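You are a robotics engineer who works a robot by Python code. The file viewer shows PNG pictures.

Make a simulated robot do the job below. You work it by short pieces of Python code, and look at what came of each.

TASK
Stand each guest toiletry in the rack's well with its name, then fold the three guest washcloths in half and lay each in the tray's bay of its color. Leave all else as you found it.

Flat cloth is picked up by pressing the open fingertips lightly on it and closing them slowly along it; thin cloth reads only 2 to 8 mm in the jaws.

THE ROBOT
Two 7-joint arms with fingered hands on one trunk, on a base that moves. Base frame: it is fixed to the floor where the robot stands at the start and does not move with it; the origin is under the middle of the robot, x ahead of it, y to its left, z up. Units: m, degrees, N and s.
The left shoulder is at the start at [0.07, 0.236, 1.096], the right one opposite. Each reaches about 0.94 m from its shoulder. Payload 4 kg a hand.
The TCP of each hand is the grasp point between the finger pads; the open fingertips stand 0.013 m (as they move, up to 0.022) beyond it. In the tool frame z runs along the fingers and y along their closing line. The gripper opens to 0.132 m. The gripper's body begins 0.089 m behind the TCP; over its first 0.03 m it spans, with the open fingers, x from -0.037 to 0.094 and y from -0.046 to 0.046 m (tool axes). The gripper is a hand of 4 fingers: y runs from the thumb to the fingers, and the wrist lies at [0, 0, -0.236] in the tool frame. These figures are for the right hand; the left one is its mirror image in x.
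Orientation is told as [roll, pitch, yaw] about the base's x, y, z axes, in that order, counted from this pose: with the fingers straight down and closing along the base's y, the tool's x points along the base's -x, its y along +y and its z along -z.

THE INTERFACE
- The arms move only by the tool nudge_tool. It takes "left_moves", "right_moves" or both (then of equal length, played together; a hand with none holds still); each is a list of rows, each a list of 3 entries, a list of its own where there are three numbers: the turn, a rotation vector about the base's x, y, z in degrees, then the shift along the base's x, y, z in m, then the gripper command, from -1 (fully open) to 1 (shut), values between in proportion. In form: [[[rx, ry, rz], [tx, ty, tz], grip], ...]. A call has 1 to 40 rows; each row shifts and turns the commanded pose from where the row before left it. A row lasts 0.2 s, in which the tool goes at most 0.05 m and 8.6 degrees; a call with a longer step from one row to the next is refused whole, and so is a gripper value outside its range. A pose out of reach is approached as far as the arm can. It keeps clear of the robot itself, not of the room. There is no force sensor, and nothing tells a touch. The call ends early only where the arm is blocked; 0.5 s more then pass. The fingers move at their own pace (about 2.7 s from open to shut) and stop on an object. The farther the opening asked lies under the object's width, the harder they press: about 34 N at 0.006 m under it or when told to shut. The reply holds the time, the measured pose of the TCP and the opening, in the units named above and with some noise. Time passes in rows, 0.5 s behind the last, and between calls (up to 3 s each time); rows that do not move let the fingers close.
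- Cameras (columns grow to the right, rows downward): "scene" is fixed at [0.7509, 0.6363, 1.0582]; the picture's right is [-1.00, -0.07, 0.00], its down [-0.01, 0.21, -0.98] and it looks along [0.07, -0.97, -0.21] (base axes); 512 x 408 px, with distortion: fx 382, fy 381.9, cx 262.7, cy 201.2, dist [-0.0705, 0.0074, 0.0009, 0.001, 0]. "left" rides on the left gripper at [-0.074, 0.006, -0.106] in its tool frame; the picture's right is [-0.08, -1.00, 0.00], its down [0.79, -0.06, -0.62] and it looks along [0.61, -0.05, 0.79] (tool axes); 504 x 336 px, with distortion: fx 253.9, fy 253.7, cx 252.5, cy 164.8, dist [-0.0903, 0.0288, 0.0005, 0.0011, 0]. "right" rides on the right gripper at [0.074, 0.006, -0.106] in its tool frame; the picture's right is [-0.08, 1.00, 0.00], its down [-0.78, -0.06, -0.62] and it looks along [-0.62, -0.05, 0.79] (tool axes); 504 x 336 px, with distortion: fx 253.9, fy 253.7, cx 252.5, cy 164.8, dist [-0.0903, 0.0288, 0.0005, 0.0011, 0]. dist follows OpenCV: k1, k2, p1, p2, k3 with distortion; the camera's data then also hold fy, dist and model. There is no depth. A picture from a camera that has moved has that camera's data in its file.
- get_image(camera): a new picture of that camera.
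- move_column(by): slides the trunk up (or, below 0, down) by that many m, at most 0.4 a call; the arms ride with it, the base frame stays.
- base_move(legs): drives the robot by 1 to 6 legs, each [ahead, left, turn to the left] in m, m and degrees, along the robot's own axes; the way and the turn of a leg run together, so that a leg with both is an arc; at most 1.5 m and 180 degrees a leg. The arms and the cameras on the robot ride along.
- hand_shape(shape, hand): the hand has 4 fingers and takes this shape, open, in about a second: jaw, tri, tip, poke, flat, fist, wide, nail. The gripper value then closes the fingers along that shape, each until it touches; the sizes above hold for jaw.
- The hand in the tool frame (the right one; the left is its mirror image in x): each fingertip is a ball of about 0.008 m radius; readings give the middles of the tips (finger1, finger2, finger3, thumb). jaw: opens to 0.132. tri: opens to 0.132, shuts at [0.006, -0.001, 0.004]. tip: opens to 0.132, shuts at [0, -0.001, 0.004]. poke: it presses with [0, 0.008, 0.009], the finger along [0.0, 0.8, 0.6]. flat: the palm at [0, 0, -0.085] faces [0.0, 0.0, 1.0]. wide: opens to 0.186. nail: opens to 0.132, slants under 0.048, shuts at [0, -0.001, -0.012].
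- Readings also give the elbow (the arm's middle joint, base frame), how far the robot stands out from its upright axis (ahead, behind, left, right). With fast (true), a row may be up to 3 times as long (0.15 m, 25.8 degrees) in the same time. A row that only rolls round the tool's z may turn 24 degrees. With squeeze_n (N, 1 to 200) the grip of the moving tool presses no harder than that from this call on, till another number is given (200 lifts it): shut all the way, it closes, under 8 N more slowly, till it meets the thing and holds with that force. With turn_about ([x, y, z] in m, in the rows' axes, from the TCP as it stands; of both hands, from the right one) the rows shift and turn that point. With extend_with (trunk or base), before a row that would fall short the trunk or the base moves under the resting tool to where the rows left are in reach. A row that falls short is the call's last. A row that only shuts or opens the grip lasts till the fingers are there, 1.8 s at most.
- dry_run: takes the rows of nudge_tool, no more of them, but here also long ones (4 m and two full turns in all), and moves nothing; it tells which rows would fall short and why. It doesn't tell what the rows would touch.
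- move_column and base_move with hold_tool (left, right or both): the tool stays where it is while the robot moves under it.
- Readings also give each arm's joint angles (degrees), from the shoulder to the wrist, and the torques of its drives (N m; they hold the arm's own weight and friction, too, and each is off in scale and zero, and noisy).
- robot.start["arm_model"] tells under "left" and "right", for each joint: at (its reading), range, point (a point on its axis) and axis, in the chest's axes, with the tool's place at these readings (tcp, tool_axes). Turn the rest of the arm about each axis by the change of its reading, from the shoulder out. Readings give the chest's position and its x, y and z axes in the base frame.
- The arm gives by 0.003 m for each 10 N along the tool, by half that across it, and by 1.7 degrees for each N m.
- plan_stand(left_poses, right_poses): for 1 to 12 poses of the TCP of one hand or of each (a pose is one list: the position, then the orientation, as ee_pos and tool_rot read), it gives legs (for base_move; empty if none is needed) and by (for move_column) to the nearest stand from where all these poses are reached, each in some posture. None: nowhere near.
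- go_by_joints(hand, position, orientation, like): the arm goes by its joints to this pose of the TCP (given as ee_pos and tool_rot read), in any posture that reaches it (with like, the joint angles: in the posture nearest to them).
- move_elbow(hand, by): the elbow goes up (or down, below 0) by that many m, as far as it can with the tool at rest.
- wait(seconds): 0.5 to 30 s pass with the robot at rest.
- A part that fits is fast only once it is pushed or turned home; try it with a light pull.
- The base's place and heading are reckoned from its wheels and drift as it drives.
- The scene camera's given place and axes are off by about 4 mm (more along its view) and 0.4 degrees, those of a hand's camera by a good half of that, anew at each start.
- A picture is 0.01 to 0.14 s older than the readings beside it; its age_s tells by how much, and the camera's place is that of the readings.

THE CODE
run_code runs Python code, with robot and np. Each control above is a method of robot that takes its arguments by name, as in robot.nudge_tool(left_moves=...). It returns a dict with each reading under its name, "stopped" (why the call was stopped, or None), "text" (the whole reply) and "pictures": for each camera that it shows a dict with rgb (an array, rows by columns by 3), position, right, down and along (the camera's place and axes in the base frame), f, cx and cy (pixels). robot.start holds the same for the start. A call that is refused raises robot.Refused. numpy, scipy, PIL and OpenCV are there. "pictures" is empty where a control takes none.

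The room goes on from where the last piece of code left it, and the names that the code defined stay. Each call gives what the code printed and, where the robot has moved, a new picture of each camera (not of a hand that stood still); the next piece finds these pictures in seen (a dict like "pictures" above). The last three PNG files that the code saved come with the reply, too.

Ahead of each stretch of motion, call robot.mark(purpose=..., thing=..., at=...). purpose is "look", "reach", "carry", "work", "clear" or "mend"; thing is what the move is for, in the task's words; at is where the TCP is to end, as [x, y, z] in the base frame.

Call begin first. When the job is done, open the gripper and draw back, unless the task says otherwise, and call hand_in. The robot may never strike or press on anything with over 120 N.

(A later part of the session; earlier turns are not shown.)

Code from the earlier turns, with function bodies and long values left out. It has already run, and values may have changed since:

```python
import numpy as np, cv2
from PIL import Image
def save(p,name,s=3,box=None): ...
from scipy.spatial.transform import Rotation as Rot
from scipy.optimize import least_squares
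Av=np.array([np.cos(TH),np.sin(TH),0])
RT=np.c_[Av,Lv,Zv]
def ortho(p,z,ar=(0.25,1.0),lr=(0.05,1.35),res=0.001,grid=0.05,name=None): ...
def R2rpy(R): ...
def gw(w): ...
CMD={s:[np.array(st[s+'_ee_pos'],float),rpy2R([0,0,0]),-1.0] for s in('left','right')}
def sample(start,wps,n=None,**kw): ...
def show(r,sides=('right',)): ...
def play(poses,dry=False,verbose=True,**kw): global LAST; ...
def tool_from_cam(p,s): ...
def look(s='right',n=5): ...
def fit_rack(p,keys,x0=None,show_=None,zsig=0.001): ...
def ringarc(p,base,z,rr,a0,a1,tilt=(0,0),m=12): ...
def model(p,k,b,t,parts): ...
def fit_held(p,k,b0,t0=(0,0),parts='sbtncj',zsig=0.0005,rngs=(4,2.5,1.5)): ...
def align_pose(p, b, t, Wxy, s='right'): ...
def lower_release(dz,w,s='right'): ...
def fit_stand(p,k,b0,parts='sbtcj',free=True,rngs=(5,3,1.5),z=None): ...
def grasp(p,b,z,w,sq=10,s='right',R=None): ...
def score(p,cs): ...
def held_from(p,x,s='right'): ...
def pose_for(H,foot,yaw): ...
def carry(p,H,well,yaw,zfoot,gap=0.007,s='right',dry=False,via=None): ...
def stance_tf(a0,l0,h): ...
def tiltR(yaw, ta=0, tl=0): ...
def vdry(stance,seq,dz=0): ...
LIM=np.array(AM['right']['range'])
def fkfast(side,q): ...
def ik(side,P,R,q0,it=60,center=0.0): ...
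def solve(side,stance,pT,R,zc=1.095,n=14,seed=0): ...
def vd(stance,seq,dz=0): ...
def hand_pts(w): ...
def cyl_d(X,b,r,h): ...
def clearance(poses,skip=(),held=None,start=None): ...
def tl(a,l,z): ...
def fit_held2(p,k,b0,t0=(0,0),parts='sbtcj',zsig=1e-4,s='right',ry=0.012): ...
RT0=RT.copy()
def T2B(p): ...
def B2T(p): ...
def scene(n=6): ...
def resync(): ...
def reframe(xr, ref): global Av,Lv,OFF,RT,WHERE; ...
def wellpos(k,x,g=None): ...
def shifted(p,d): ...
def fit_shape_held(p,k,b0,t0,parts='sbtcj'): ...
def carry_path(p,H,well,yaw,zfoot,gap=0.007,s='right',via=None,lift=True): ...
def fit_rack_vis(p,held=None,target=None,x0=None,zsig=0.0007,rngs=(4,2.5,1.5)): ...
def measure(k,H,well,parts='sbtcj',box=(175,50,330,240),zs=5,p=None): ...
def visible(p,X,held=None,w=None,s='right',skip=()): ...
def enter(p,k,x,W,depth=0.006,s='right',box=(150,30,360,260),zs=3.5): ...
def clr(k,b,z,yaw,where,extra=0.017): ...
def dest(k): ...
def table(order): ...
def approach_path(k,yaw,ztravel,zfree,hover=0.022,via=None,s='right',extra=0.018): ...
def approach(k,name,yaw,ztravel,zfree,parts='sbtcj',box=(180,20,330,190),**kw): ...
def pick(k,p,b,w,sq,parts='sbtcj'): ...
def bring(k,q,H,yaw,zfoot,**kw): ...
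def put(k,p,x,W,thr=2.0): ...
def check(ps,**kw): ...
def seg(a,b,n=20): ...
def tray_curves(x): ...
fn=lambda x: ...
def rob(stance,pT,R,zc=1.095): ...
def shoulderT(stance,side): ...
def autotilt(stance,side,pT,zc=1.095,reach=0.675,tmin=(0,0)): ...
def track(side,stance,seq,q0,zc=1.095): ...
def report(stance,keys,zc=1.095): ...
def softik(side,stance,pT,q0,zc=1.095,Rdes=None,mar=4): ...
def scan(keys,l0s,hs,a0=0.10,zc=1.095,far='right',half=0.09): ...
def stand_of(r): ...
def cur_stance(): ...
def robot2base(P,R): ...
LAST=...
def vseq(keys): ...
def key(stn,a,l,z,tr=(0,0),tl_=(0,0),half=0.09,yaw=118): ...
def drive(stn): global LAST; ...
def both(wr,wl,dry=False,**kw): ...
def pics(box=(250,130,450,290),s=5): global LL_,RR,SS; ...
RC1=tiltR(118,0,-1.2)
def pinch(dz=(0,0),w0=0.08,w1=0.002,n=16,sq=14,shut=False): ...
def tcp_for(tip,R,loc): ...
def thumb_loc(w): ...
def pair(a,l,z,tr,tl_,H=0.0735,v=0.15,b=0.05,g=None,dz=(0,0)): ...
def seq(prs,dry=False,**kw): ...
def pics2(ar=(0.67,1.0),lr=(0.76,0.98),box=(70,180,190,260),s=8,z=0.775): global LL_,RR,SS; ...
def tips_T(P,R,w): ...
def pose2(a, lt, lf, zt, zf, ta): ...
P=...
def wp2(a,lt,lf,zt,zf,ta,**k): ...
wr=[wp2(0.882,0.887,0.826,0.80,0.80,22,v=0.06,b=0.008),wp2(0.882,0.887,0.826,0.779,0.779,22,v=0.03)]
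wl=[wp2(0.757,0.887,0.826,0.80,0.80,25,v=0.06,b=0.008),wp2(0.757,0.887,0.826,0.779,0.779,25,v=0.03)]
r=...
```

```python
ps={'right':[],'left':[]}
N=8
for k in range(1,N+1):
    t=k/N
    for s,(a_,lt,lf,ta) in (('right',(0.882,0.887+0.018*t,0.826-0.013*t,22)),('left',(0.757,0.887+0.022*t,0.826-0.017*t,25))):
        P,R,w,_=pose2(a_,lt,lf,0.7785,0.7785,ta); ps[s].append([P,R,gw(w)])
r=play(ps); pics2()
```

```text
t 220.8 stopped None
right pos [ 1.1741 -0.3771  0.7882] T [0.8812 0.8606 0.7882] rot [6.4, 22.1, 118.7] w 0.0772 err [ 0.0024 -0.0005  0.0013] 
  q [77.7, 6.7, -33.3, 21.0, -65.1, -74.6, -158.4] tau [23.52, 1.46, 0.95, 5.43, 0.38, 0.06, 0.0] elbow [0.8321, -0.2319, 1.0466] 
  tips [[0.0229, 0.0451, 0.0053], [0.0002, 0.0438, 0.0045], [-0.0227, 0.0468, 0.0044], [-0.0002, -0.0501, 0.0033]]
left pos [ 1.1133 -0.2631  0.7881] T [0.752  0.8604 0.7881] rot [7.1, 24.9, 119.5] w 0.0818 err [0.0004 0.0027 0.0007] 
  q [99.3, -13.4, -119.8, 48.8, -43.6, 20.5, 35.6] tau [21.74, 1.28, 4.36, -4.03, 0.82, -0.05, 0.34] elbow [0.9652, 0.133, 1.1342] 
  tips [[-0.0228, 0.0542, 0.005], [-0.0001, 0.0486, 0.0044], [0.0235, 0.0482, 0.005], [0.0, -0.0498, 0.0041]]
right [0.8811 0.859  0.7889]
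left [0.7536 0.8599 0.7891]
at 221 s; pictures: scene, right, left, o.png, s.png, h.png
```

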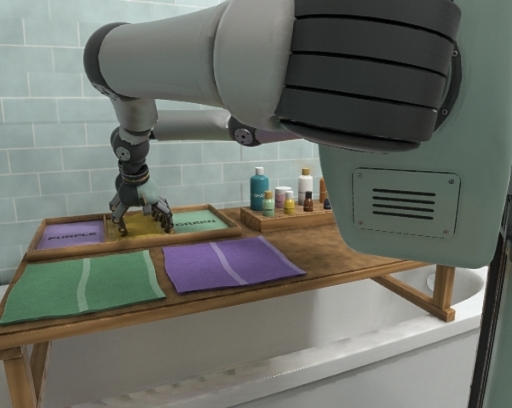

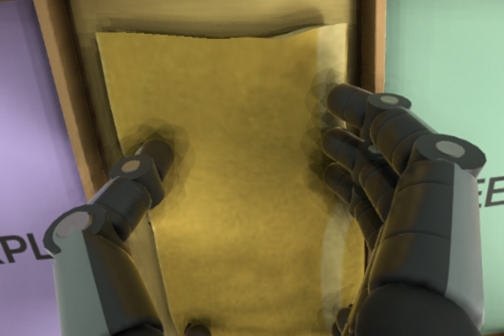

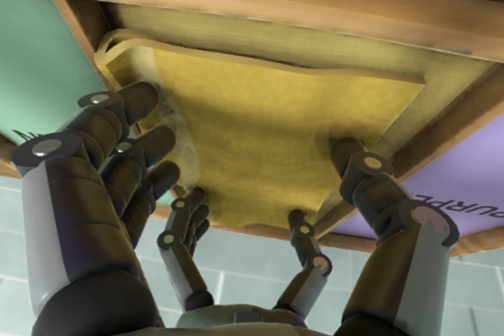

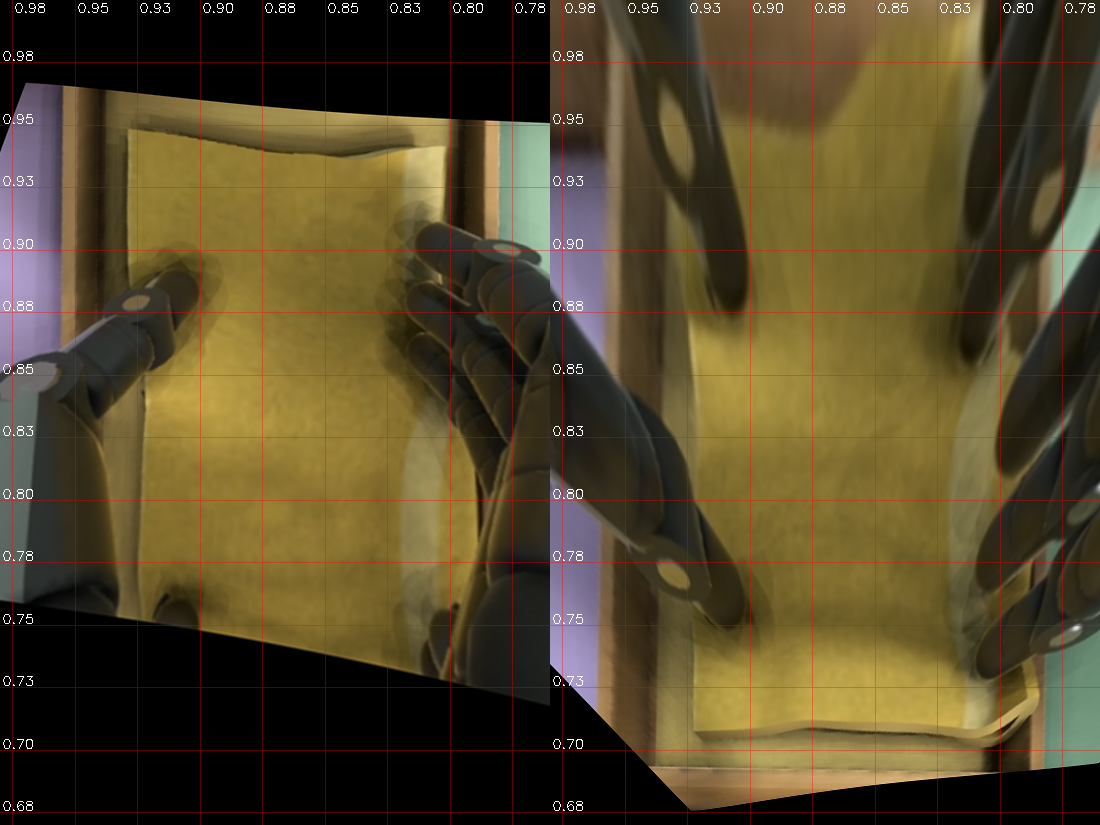

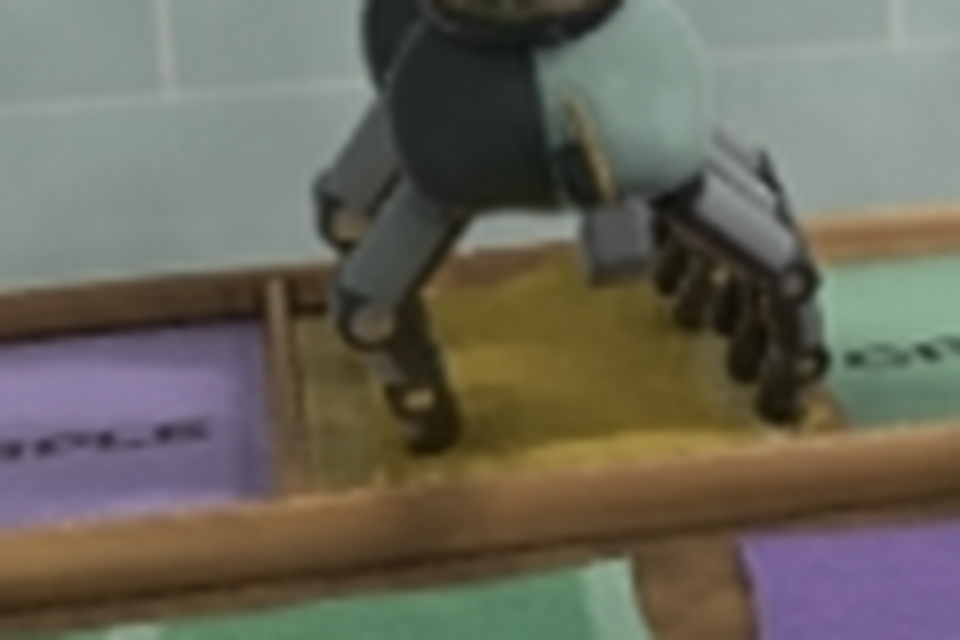

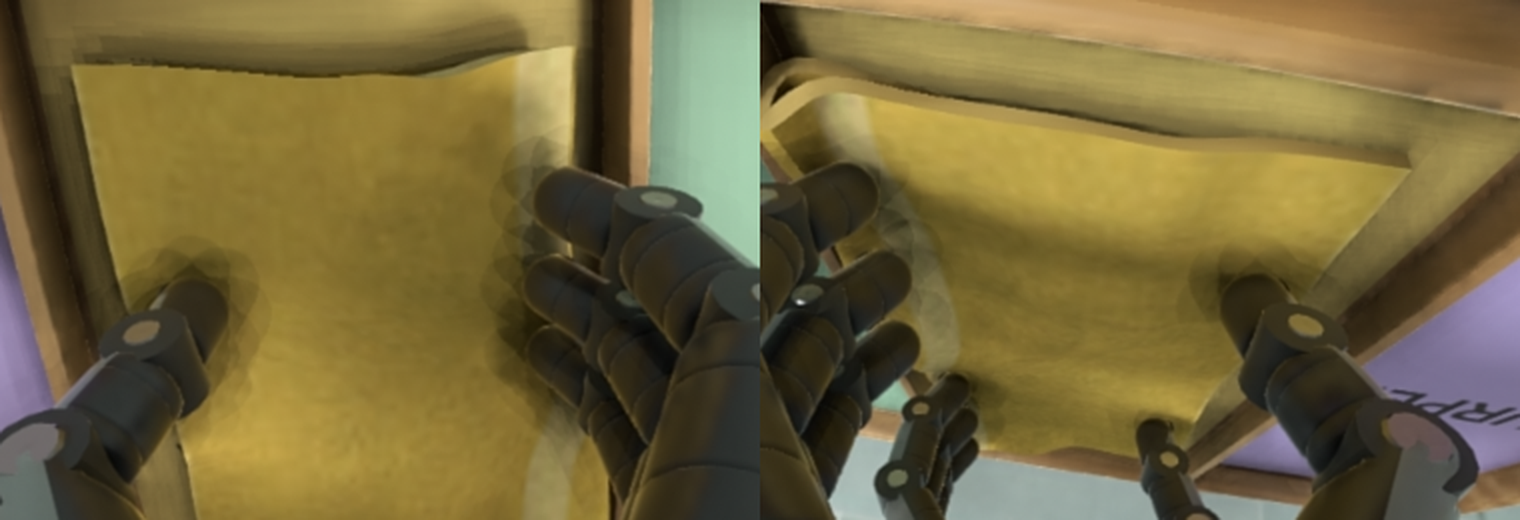

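```python
def lp(lt,lf,zt,zf,a_=0.757,ta=25):
    P,R,w,_=pose2(a_,lt,lf,zt,zf,ta); return [P,R,gw(w)]
ps=[lp(0.909,0.809,0.783,0.7785),lp(0.914,0.809,0.783,0.7785),lp(0.914,0.809,0.778,0.7785),lp(0.914,0.809,0.7745,0.7785)]
for lt,zt in((0.909,0.7745),(0.904,0.7745),(0.899,0.775),(0.894,0.776),(0.889,0.7775),(0.884,0.7785),(0.879,0.7785)): ps.append(lp(lt,0.809,zt,0.7785))
r=play({'left':ps},dry=True)
if 'every row is in reach' in r['text']:
    r=play({'left':ps}); pics2()
```

```text
11 rows: every row is in reach
left fingertips at the last pose, as now bent (base frame): [[1.041, -0.278, 0.782], [1.057, -0.293, 0.791], [1.067, -0.311, 0.801], [1.144, -0.25, 0.777]]
t 223.3 stopped None
left pos [ 1.0988 -0.2695  0.7889] T [0.7509 0.8446 0.7889] rot [9.5, 24.4, 120.1] w 0.051 err [-0.0011  0.0032  0.0015] 
  q [98.8, -13.3, -118.2, 49.2, -43.6, 20.9, 35.9] tau [20.64, 1.72, 3.31, -4.72, 0.54, -0.14, 0.25] elbow [0.9636, 0.1323, 1.1295] 
  tips [[-0.0233, 0.0332, 0.0053], [0.0006, 0.0331, 0.0045], [0.0232, 0.0341, 0.0054], [0.0006, -0.0345, 0.0025]]
right [0.8824 0.858  0.7893]
left [0.753  0.8444 0.7872]
at 223 s; pictures: scene, right, left, o.png, s.png, h.png
```

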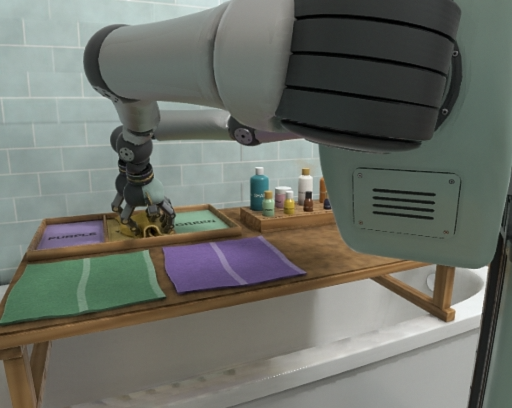

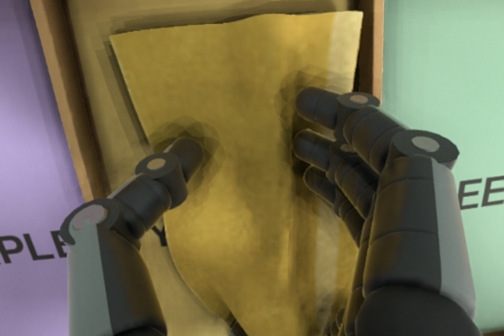

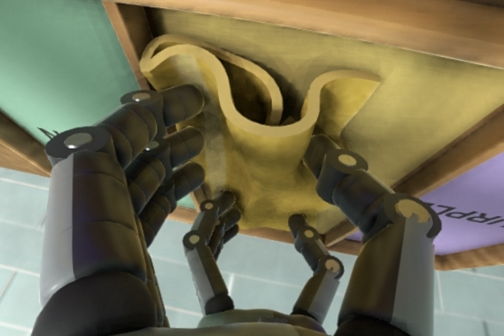

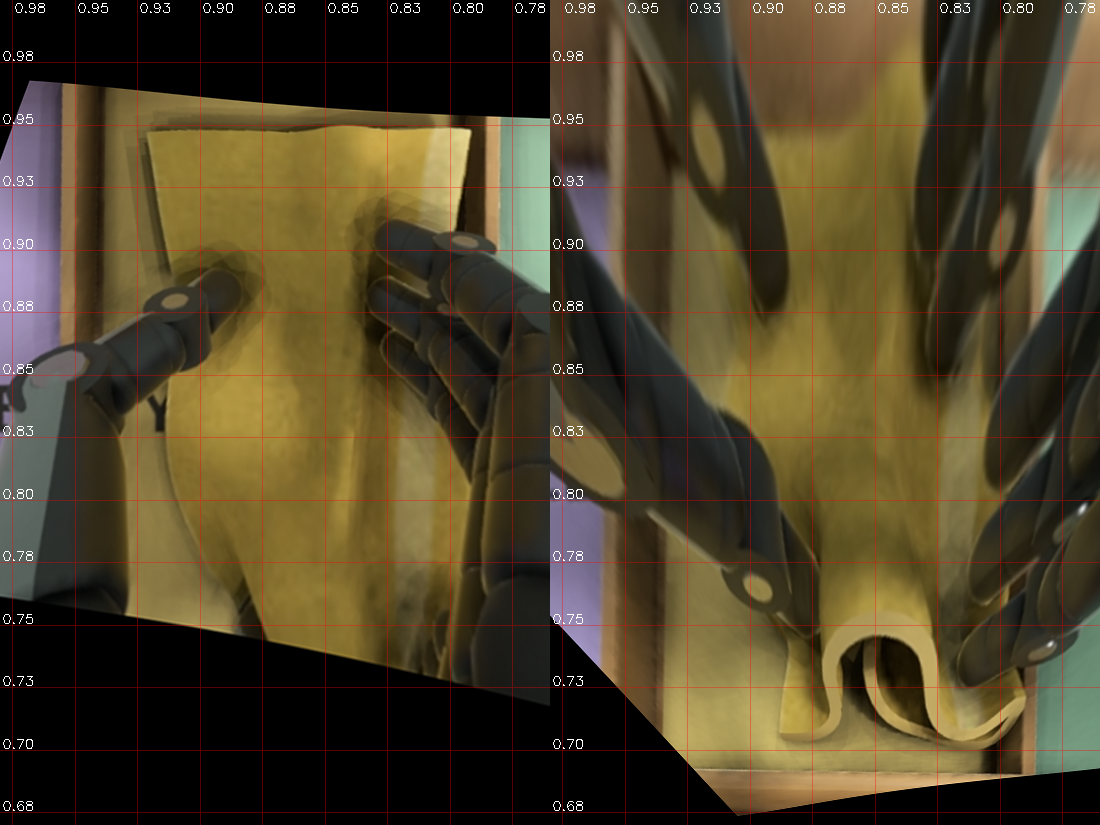

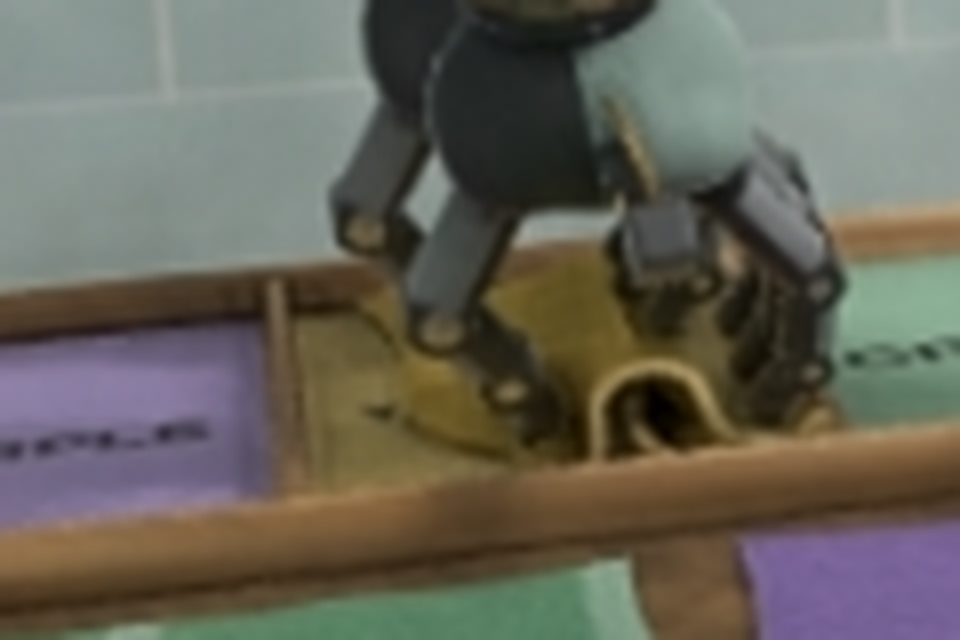

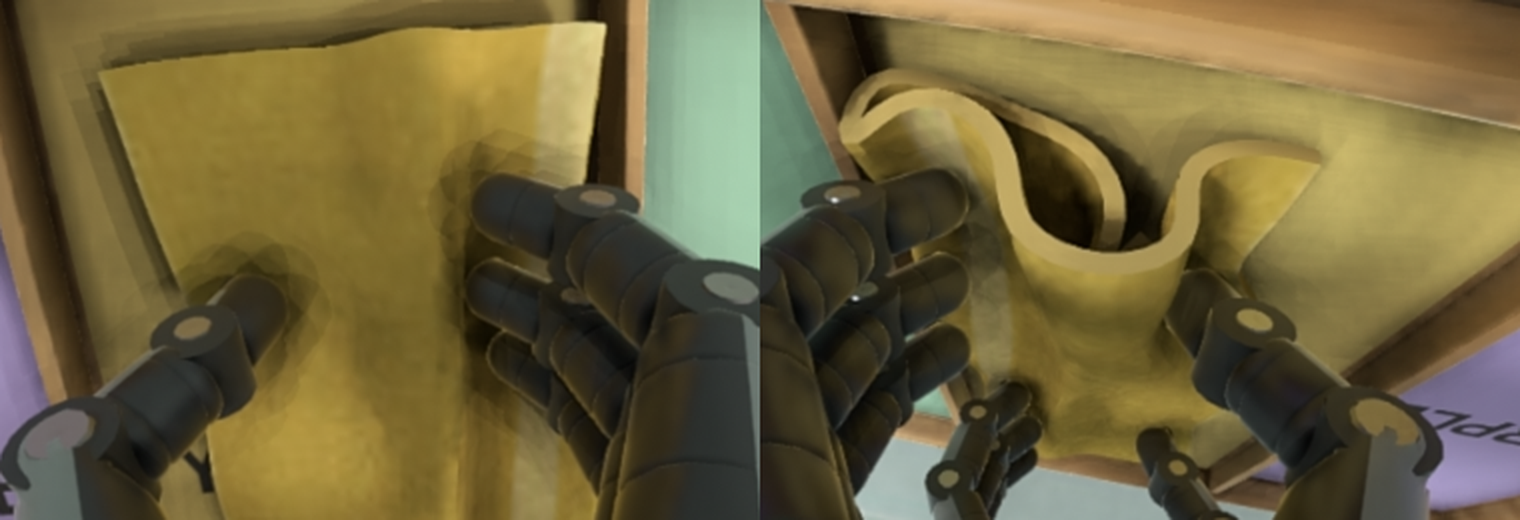

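```python
print(LAST['text'])
show(LAST,('right',)); print(CMD['right'][2],gw(0.077))
```

```text
time_s: 223.3
left_ee_pos: [1.0988, -0.2695, 0.7889]
left_tool_rot: [9.5, 24.4, 120.1]
left_grip_width: 0.051
left_shape: jaw
left_fingertips: [[-0.0233, 0.0332, 0.0053], [0.0006, 0.0331, 0.0045], [0.0232, 0.0341, 0.0054], [0.0006, -0.0345, 0.0025]]
left_joint angles: [98.8, -13.3, -118.2, 49.2, -43.6, 20.9, 35.9]
left_joint torques: [20.64, 1.72, 3.31, -4.72, 0.54, -0.14, 0.25]
left_elbow: [0.9636, 0.1323, 1.1295]
right_ee_pos: [1.1734, -0.3771, 0.7887]
right_tool_rot: [6.7, 22.0, 119.1]
right_grip_width: 0.0491
right_shape: jaw
right_fingertips: [[0.0224, 0.0299, 0.0045], [0.0003, 0.0293, 0.0045], [-0.0226, 0.0361, 0.0054], [-0.0004, -0.0339, 0.0025]]
right_joint angles: [77.9, 6.5, -33.3, 20.5, -64.9, -74.8, -158.9]
right_joint torques: [23.39, 0.85, 1.2, 5.75, 0.45, 0.45, 0.14]
right_elbow: [0.8329, -0.2296, 1.0491]
left joints allow a turn about the tool's z of: [170.0, -170.0]
trunk travel left (down, up): [-0.574, 0.366]
robot x, y, heading: [0.5465, 0.1654, -21.5]
stands out: [0.831, 0.288, 0.304, 0.33]
chest position: [0.5486, 0.1592, 1.0957]
chest axes: [[0.9282, -0.3721, -0.0039], [0.3721, 0.9282, 0.0009], [0.0033, -0.0023, 1.0]]
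t 223.3 stopped None
right pos [ 1.1734 -0.3771  0.7887] T [0.8809 0.8599 0.7887] rot [6.7, 22.0, 119.1] w 0.0491 err [ 0.0017 -0.0005  0.0018] 
  q [77.9, 6.5, -33.3, 20.5, -64.9, -74.8, -158.9] tau [23.39, 0.85, 1.2, 5.75, 0.45, 0.45, 0.14] elbow [0.8329, -0.2296, 1.0491] 
  tips [[0.0224, 0.0299, 0.0045], [0.0003, 0.0293, 0.0045], [-0.0226, 0.0361, 0.0054], [-0.0004, -0.0339, 0.0025]]
-0.12019198656409236 -0.16666666666666652
at 223 s; pictures: none, as the robot has not moved
```

```python
ps={'right':[],'left':[]}
N=9
for k in range(1,N+1):
    t=k/N
    ps['right'].append(lp(0.888+0.030*t,0.827-0.004*t,0.7775,0.779+0.001*t,0.882,22))
    ps['left'].append(lp(0.879+0.047*t,0.809+0.012*t,0.7755,0.7785))
r=play(ps,dry=True)
if 'every row is in reach' in r['text']:
    r=play(ps); pics2()
```

```text
9 rows: every row is in reach
left fingertips at the last pose, as now bent (base frame): [[1.086, -0.255, 0.777], [1.096, -0.273, 0.786], [1.106, -0.292, 0.796], [1.156, -0.242, 0.779]]
right fingertips at the last pose, as now bent (base frame): [[1.167, -0.405, 0.794], [1.157, -0.386, 0.786], [1.14, -0.37, 0.778], [1.213, -0.357, 0.779]]
t 225.6 stopped None
right pos [ 1.1839 -0.3716  0.7888] T [0.881  0.8718 0.7888] rot [7.4, 21.9, 119.1] w 0.0783 err [ 0.002  -0.0007  0.0016] 
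  q [79.1, 3.9, -32.3, 15.9, -55.3, -75.9, -167.8] tau [23.29, 0.98, 0.84, 5.92, 0.35, 0.25, 0.0] elbow [0.8423, -0.2179, 1.0556] 
  tips [[0.023, 0.0461, 0.0046], [0.0005, 0.0458, 0.0046], [-0.0231, 0.0469, 0.0052], [-0.0003, -0.051, 0.0028]]
left pos [ 1.1243 -0.256   0.7895] T [0.7509 0.8734 0.7895] rot [8.5, 24.9, 120.0] w 0.0892 err [-0.0014  0.0026  0.0036] 
  q [98.5, -12.0, -119.4, 47.5, -43.3, 22.0, 33.7] tau [21.8, 2.31, 3.16, -5.08, 0.47, -0.25, 0.35] elbow [0.97, 0.1408, 1.1275] 
  tips [[-0.0238, 0.0534, 0.0046], [-0.0003, 0.0506, 0.005], [0.0228, 0.0507, 0.0064], [0.0001, -0.0572, 0.0023]]
right [0.8819 0.8704 0.7896]
left [0.7528 0.8733 0.7882]
at 226 s; pictures: scene, right, left, o.png, s.png, h.png
```

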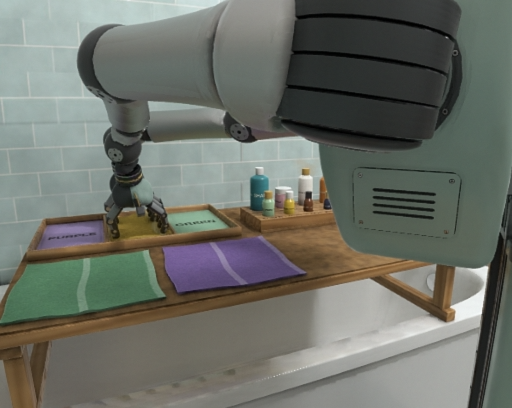

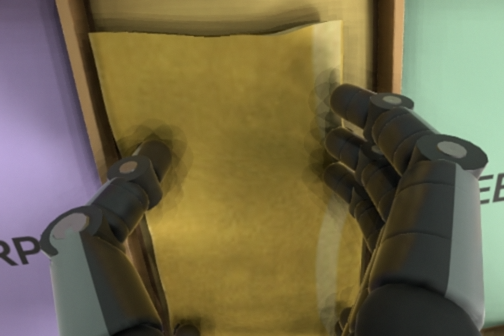

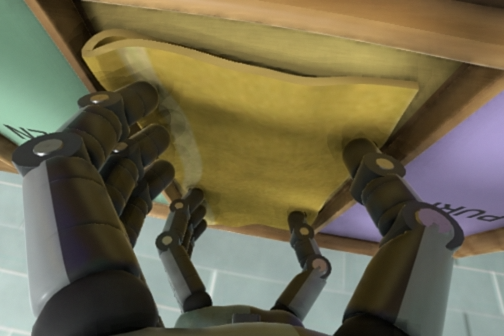

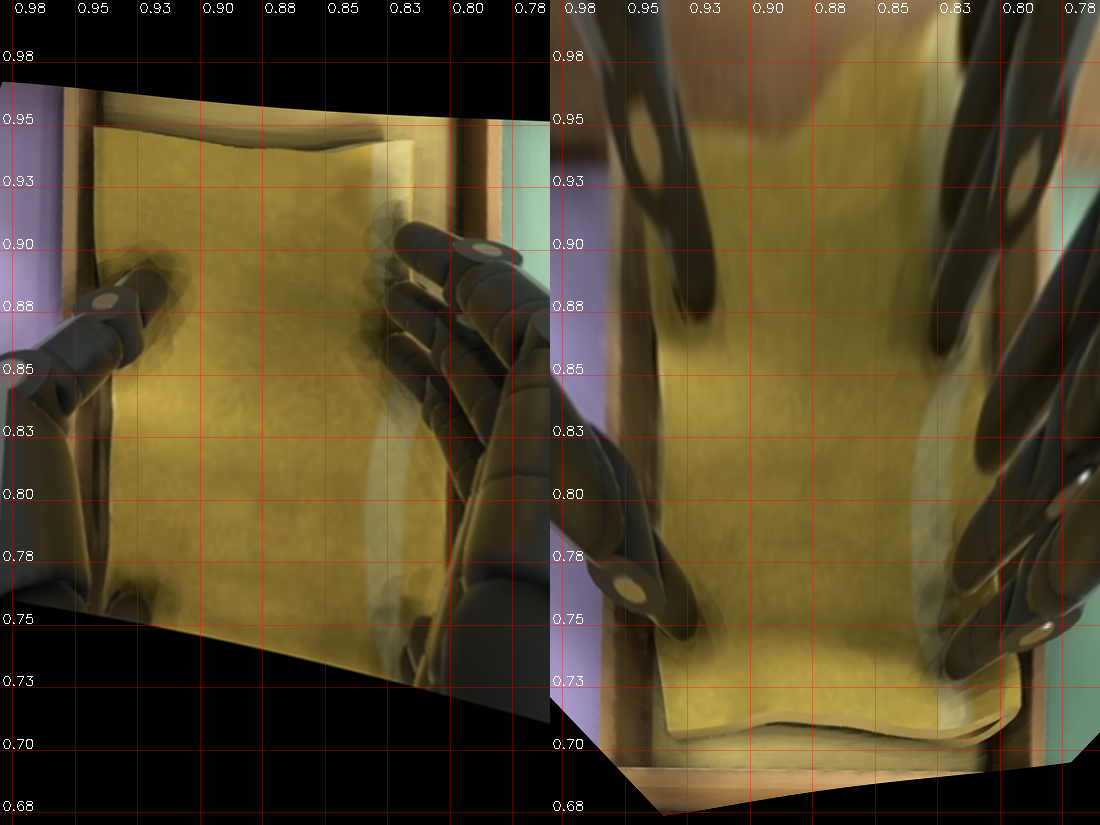

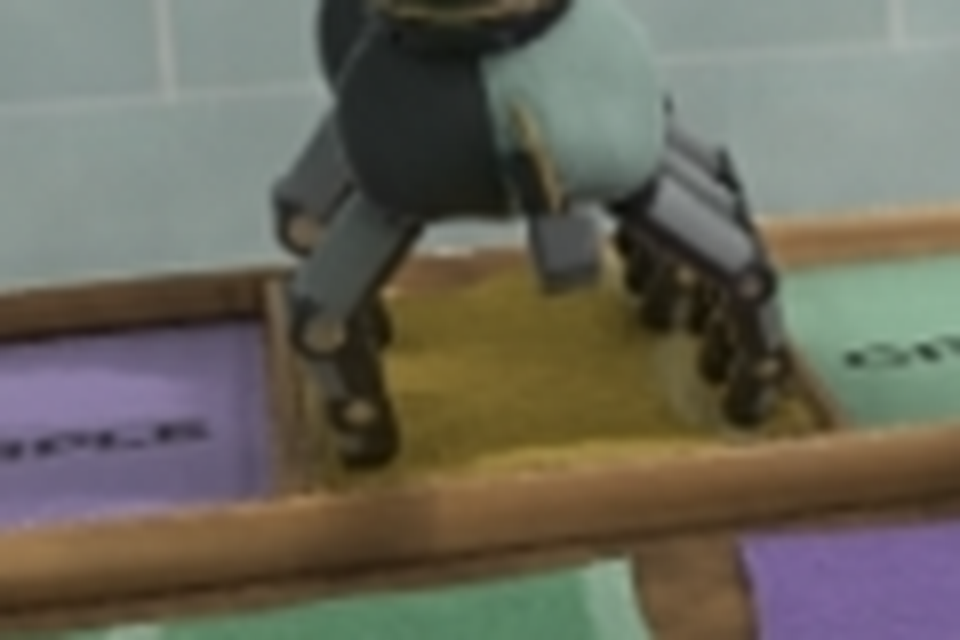

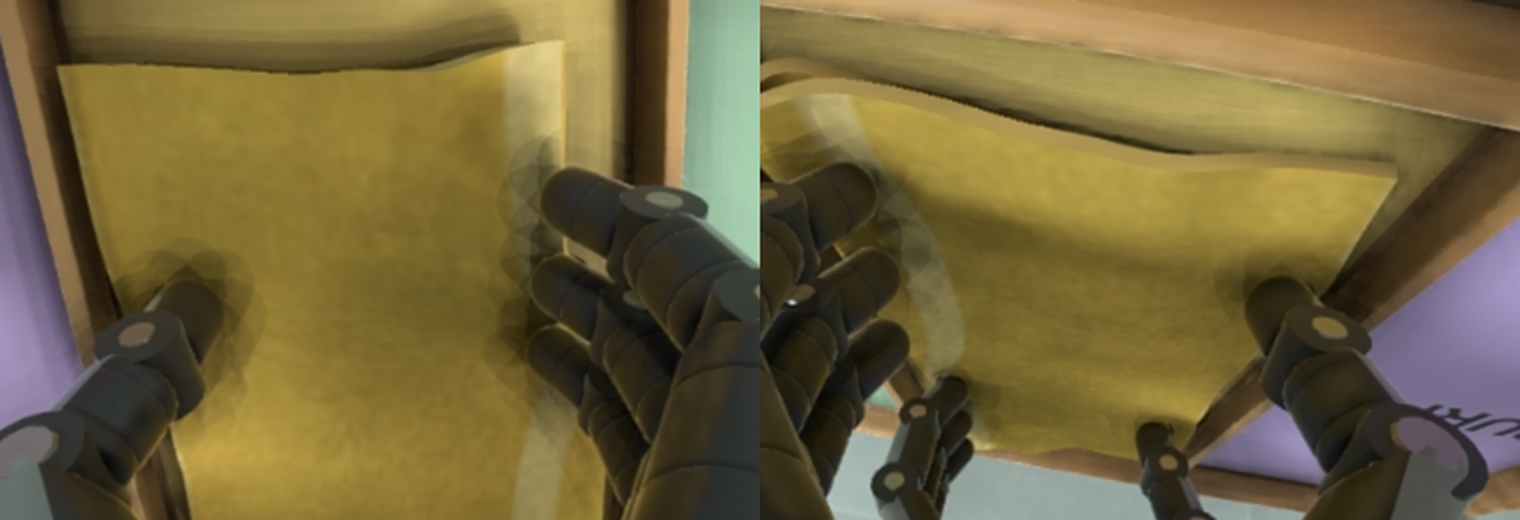

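```python
robot.mark(purpose='clear',thing='yellow washcloth',at=[float(x) for x in tl(0.86,0.85,0.90)])
gr,gl=CMD['right'][2],CMD['left'][2]; g50=gw(0.05)
wr=[dict(p=CMD['right'][0]+[0,0,0.025]-0.004*Av,v=0.06,b=0.012,g=gr),dict(p=tl(0.865,0.855,0.90),R=tiltR(118,16,2),v=0.12,g=g50)]
wl=[dict(p=CMD['left'][0]+[0,0,0.025]-0.004*Av,v=0.06,b=0.012,g=gl),dict(p=tl(0.68,0.85,0.90),R=tiltR(118,14,-3),v=0.12,g=g50)]
r=both(wr,wl,dry=True)
if 'every row is in reach' in r['text']:
    r=both(wr,wl); pics2()
```

```text
9 rows: every row is in reach
left fingertips at the last pose, as now bent (base frame): [[1.012, -0.209, 0.893], [1.025, -0.227, 0.898], [1.036, -0.247, 0.903], [1.12, -0.176, 0.895]]
right fingertips at the last pose, as now bent (base frame): [[1.133, -0.408, 0.899], [1.123, -0.388, 0.893], [1.111, -0.369, 0.887], [1.208, -0.342, 0.898]]
t 228.0 stopped None
right pos [ 1.1639 -0.3666  0.8986] T [0.8672 0.8565 0.8986] rot [-2.1, 16.1, 117.4] w 0.0502 err [ 0.0023 -0.0012 -0.0014] 
  q [89.1, 7.9, -20.0, 15.2, -85.6, -77.5, -147.3] tau [27.07, 1.07, 0.46, 6.89, 0.34, -0.22, 0.09] elbow [0.8286, -0.2427, 1.1226] 
  tips [[0.0223, 0.0327, 0.0049], [-0.0002, 0.0322, 0.0047], [-0.023, 0.0326, 0.0049], [0.0003, -0.0349, 0.0037]]
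left pos [ 1.068  -0.2005  0.9004] T [0.6755 0.8498 0.9004] rot [3.1, 13.9, 118.4] w 0.05 err [-0.0023  0.0039  0.0004] 
  q [115.9, -10.0, -115.4, 62.2, -59.5, 30.4, 39.8] tau [20.4, 5.02, 3.97, -6.23, 0.3, -0.25, 0.29] elbow [0.9504, 0.1583, 1.232] 
  tips [[-0.0229, 0.0327, 0.0044], [-0.0002, 0.0331, 0.0054], [0.0228, 0.0328, 0.0048], [-0.0007, -0.0355, 0.0034]]
right [0.8688 0.8555 0.8985]
left [0.6767 0.8502 0.9007]
at 228 s; pictures: scene, right, left, o.png, s.png, h.png
```

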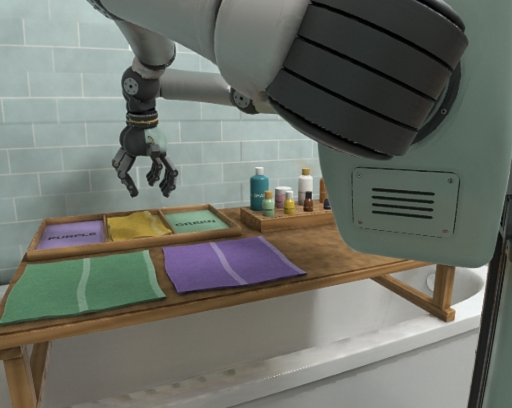

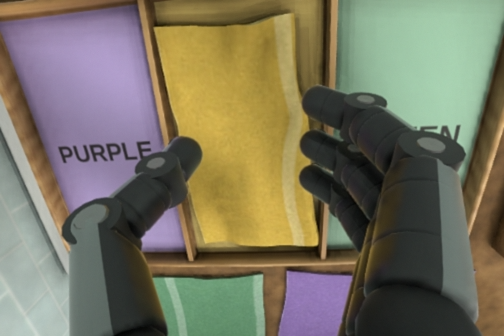

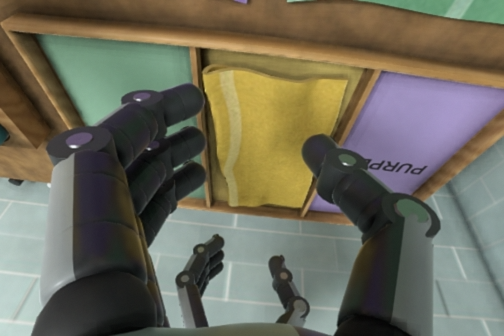

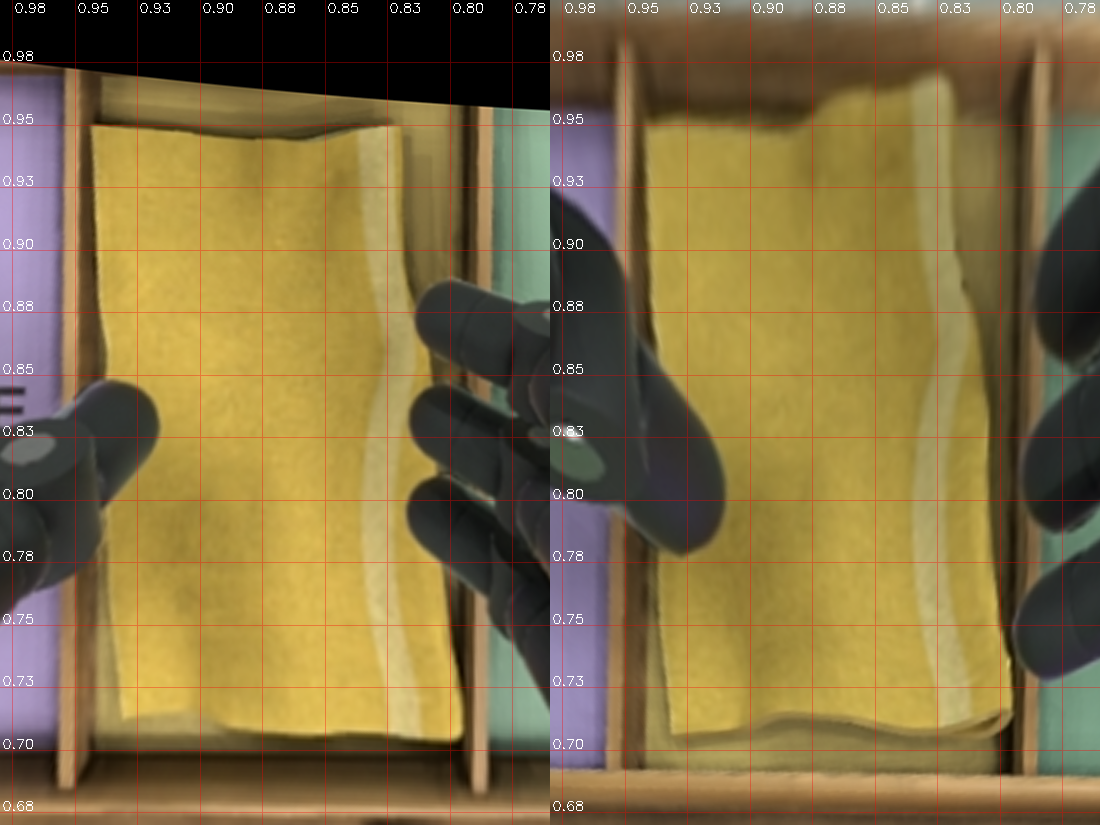

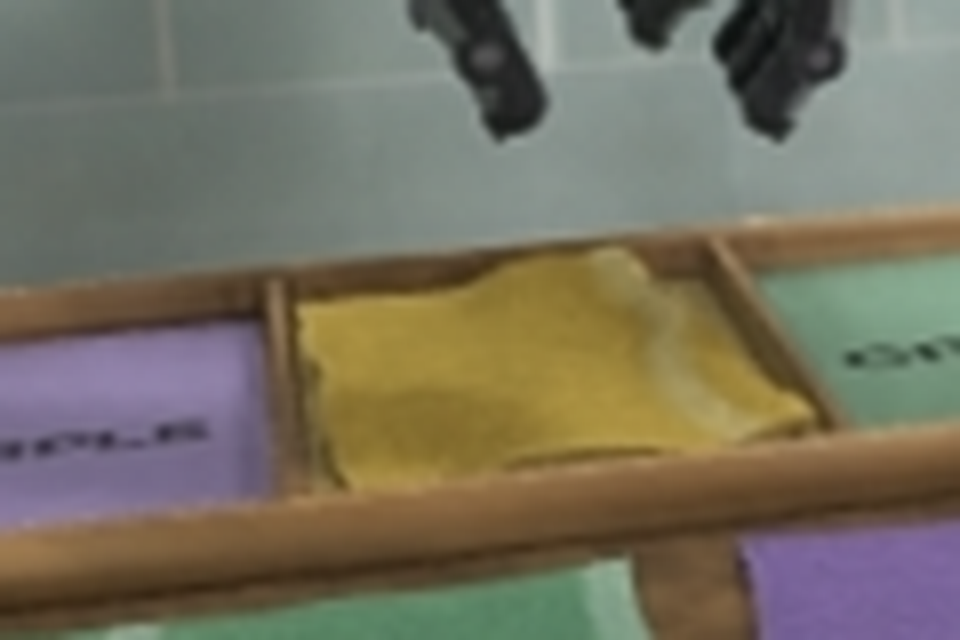

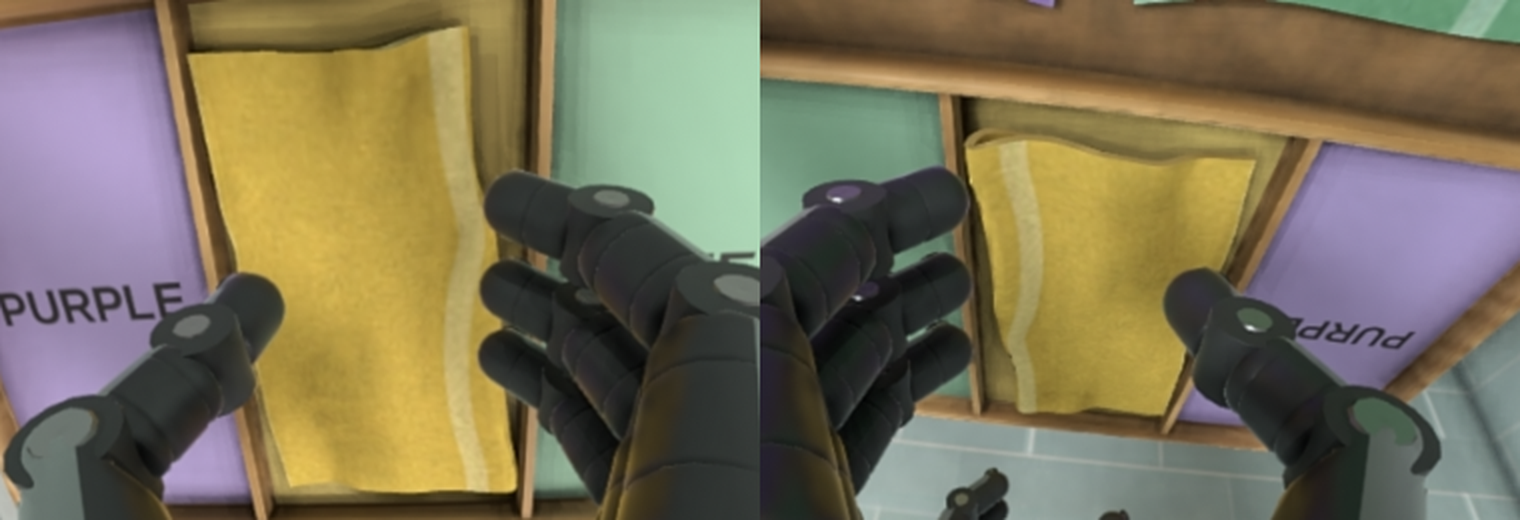

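```python
YEL_R,YEL_L=RR,LL_
robot.mark(purpose='reach',thing='purple washcloth',at=[float(x) for x in tl(0.585,0.715,0.777)])
r=robot.move_elbow(hand='right',by=0.10); LAST=r; show(r,('right','left')); print(r['text'][:300])
```

```text
t 229.1 stopped None
right pos [ 1.1639 -0.3671  0.8992] T [0.8676 0.8563 0.8992] rot [-2.1, 16.1, 117.4] w 0.0502 err [ 0.0023 -0.0017 -0.0008] 
  q [96.5, 5.6, -47.1, 5.7, -84.2, -51.3, -146.0] tau [25.98, 1.79, 0.72, 5.42, 0.56, -0.18, 0.02] elbow [0.8361, -0.2183, 1.1563] 
  tips [[0.0223, 0.0327, 0.0049], [-0.0002, 0.0322, 0.0047], [-0.023, 0.0326, 0.0049], [0.0003, -0.0349, 0.0037]]
left pos [ 1.068  -0.2002  0.9003] T [0.6752 0.8499 0.9003] rot [3.1, 13.9, 118.4] w 0.05 err [-0.0023  0.0042  0.0003] 
  q [115.9, -10.0, -115.4, 62.2, -59.5, 30.5, 39.8] tau [21.01, 4.82, 3.45, -6.28, 0.41, -0.29, 0.33] elbow [0.9504, 0.1583, 1.232] 
  tips [[-0.0229, 0.0327, 0.0044], [-0.0002, 0.0331, 0.0054], [0.0228, 0.0328, 0.0048], [-0.0007, -0.0355, 0.0034]]
time_s: 229.1
left_ee_pos: [1.068, -0.2002, 0.9003]
left_tool_rot: [3.1, 13.9, 118.4]
left_grip_width: 0.05
left_shape: jaw
left_fingertips: [[-0.0229, 0.0327, 0.0044], [-0.0002, 0.0331, 0.0054], [0.0228, 0.0328, 0.0048], [-0.0007, -0.0355, 0.0034]]
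left_joint angles: [115.9, -10.0, -115.4, 62.2, -5
at 229 s; pictures: scene
```

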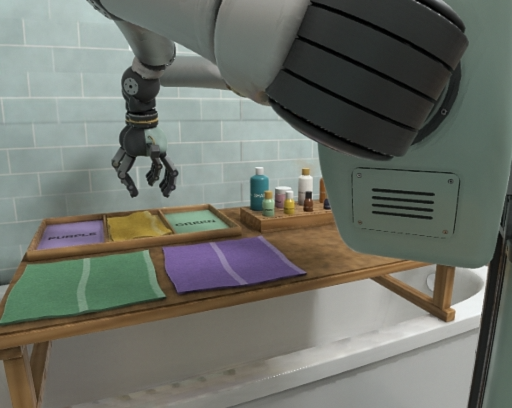

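```python
def toT(p):
    x,y,h=LAST['robot x, y, heading']; Rz=Rot.from_rotvec([0,0,np.radians(h)]).as_matrix()
    return B2T(np.array([x,y,0])+Rz@(p+[0.004,0,1.095]))
q0=np.array(LAST['right_joint angles'])
p,R_,pts,_=fkfast('right',q0); print(toT(p))
stn=cur_stance()
for tgt,tilt in(([0.585,0.715,0.88],(0,-1.2)),([0.76,0.80,0.92],(10,5))):
    P,Rr=rob(stn,tgt,RT0@RT.T@tiltR(118,*tilt))
    q1,e,_=ik('right',P,Rr,[120,35,-128,100,-68,15,-80]); print(q1.round(0),e)
    for t in np.linspace(0,1,9):
        p,R_,pts,_=fkfast('right',q0+(q1-q0)*t); print('  ',toT(p).round(3),'elbow',toT(pts[3]).round(2),'tilt',np.degrees(np.arccos(-R_[2,2])).round(0))
```

```text
[0.8595 0.8638 0.9066]
[ 127.   38. -119.  118.  -73.   23.  -64.] 1.4241406460705303e-08
   [0.86  0.864 0.907] elbow [0.58 0.64 1.16] tilt 17.0
   [0.887 0.902 0.996] elbow [0.59 0.62 1.18] tilt 29.0
   [0.88  0.933 1.064] elbow [0.6  0.6  1.19] tilt 38.0
   [0.848 0.954 1.098] elbow [0.61 0.58 1.21] tilt 42.0
   [0.803 0.958 1.095] elbow [0.61 0.56 1.22] tilt 42.0
   [0.753 0.939 1.058] elbow [0.62 0.53 1.24] tilt 37.0
   [0.702 0.892 0.999] elbow [0.62 0.5  1.25] tilt 27.0
   [0.647 0.816 0.934] elbow [0.62 0.47 1.25] tilt 14.0
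   [0.585 0.715 0.88 ] elbow [0.62 0.44 1.26] tilt 1.0
[ 124.   28. -127.   82.  -70.   22.  -88.] 3.256459579966601e-08
   [0.86  0.864 0.907] elbow [0.58 0.64 1.16] tilt 17.0
   [0.888 0.89  0.975] elbow [0.59 0.63 1.17] tilt 26.0
   [0.896 0.913 1.03 ] elbow [0.59 0.62 1.19] tilt 34.0
   [0.888 0.931 1.064] elbow [0.6 0.6 1.2] tilt 39.0
   [0.869 0.939 1.072] elbow [0.6  0.58 1.22] tilt 40.0
   [0.846 0.934 1.055] elbow [0.6  0.57 1.23] tilt 37.0
   [0.821 0.909 1.019] elbow [0.61 0.55 1.24] tilt 31.0
   [0.793 0.865 0.971] elbow [0.61 0.52 1.25] tilt 22.0
   [0.76 0.8  0.92] elbow [0.61 0.5  1.26] tilt 11.0
at 229 s; pictures: none, as the robot has not moved
```

```python
def track(side,q,poses,stn):
    for pT,R in poses:
        P,Rr=rob(stn,pT,RT0@RT.T@R); q,e,pts=ik(side,P,Rr,q)
    return q,e,pts
def selfmotion(side,q,pT,R,stn,sign,n=60):
    P,Rr=rob(stn,pT,RT0@RT.T@R); out=[]; prev=None
    for i in range(n):
        p,r_,pts,axs=fkfast(side,q); J=np.vstack([np.cross(axs,p-pts).T,axs.T*0.3]); N=np.linalg.svd(J)[2][-1]
        N=N*np.sign(N[2]*sign) if prev is None else N*np.sign(N@prev); prev=N
        q2,e,pts=ik(side,P,Rr,np.clip(q+N*5,LIM[:,0],LIM[:,1]))
        if np.abs(q2-q).max()<0.3: break
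        q=q2; out.append((q.round(0),toT(pts[3]).round(3)))
    return out
for pT,tilt in(([0.83,0.84,0.91],(24,10)),([0.80,0.82,0.92],(22,12)),([0.80,0.82,0.92],(12,5))):
    R=tiltR(118,*tilt); p0=np.array([0.865,0.855,0.90])
    q,e,pts=track('right',q0,[(p0+(np.array(pT)-p0)*t,tiltR(118,16+(tilt[0]-16)*t,2+(tilt[1]-2)*t)) for t in np.linspace(0,1,8)],stn)
    print(pT,tilt,q.round(0),round(e,4),toT(pts[3]).round(3))
    o=selfmotion('right',q,pT,R,stn,-1)
    for x in o[::5]+o[-1:]: print('    ',x)
```

```text
[0.83, 0.84, 0.91] (24, 10) [ 101.   -1.  -94.    2.  -84.   -5. -137.] 0.0619 [0.549 0.678 1.158]
[0.8, 0.82, 0.92] (22, 12) [  99.    6.  -39.    2.  -84.  -56. -149.] 0.0888 [0.58  0.639 1.174]
[0.8, 0.82, 0.92] (12, 5) [  95.    7.   -2.    2.  -84.  -92. -153.] 0.0512 [0.6   0.618 1.157]
at 229 s; pictures: none, as the robot has not moved
```

```python
CMD['right'][2]=g50
wl=[dict(p=tl(0.46,0.735,0.89),R=tiltR(118,2,-1.2),v=0.2,b=0.04),dict(p=tl(0.422,0.727,0.85),R=RC1,v=0.12)]
pl=sample(CMD['left'],wl); hold=[list(CMD['right'])]*len(pl)
r=play({'left':pl},dry=True)
if 'every row is in reach' in r['text']:
    r=play({'left':pl})
    P=tl(0.58,0.716,0.87)
    try:
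        r=robot.go_by_joints(hand='right',position=[float(x) for x in P],orientation=[float(x) for x in R2rpy(RC1)],like=[127,38,-119,118,-73,23,-64]); LAST=r
        CMD['right'][0],CMD['right'][1]=P,RC1; show(r,('right','left'))
    except robot.Refused as e: print('refused',e)
```

```text
11 rows: every row is in reach
left fingertips at the last pose, as now bent (base frame): [[0.8, -0.027, 0.846], [0.811, -0.048, 0.846], [0.821, -0.068, 0.846], [0.871, -0.016, 0.846]]
t 232.4 stopped None
left pos [ 0.8408 -0.0322  0.8496] T [0.4202 0.7282 0.8496] rot [1.2, -0.2, 117.9] w 0.05 err [ 0.0002  0.0021 -0.0004] 
  q [116.4, 0.7, -100.4, 116.0, -68.1, 19.6, 76.5] tau [15.12, 3.71, 5.15, -3.7, -0.08, -0.1, 0.34] elbow [0.9799, 0.2136, 1.2467] 
  tips [[-0.0229, 0.0327, 0.0044], [-0.0002, 0.0331, 0.0054], [0.0228, 0.0328, 0.0048], [-0.0007, -0.0355, 0.0034]]
t 236.4 stopped None
right pos [ 0.9045 -0.1791  0.869 ] T [0.5798 0.7155 0.869 ] rot [1.1, -0.1, 118.0] w 0.0502 err [-0.0006 -0.0001 -0.001 ] 
  q [127.4, 35.6, -121.2, 119.2, -69.7, 22.5, -60.6] tau [16.21, -1.23, 6.11, -3.43, -0.05, 0.1, 0.02] elbow [0.6875, -0.3465, 1.2592] 
  tips [[0.0223, 0.0327, 0.0049], [-0.0002, 0.0322, 0.0047], [-0.023, 0.0326, 0.0049], [0.0003, -0.0349, 0.0037]]
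left pos [ 0.8404 -0.0325  0.8492] T [0.4203 0.7277 0.8492] rot [1.2, -0.2, 117.8] w 0.05 err [-0.0002  0.0018 -0.0008] 
  q [116.4, 0.7, -100.4, 115.8, -68.1, 19.7, 76.3] tau [15.2, 4.42, 5.88, -3.59, -0.01, -0.15, 0.39] elbow [0.9819, 0.212, 1.2435] 
  tips [[-0.0229, 0.0327, 0.0044], [-0.0002, 0.0331, 0.0054], [0.0228, 0.0328, 0.0048], [-0.0007, -0.0355, 0.0034]]
at 236 s; pictures: scene, right, left
```

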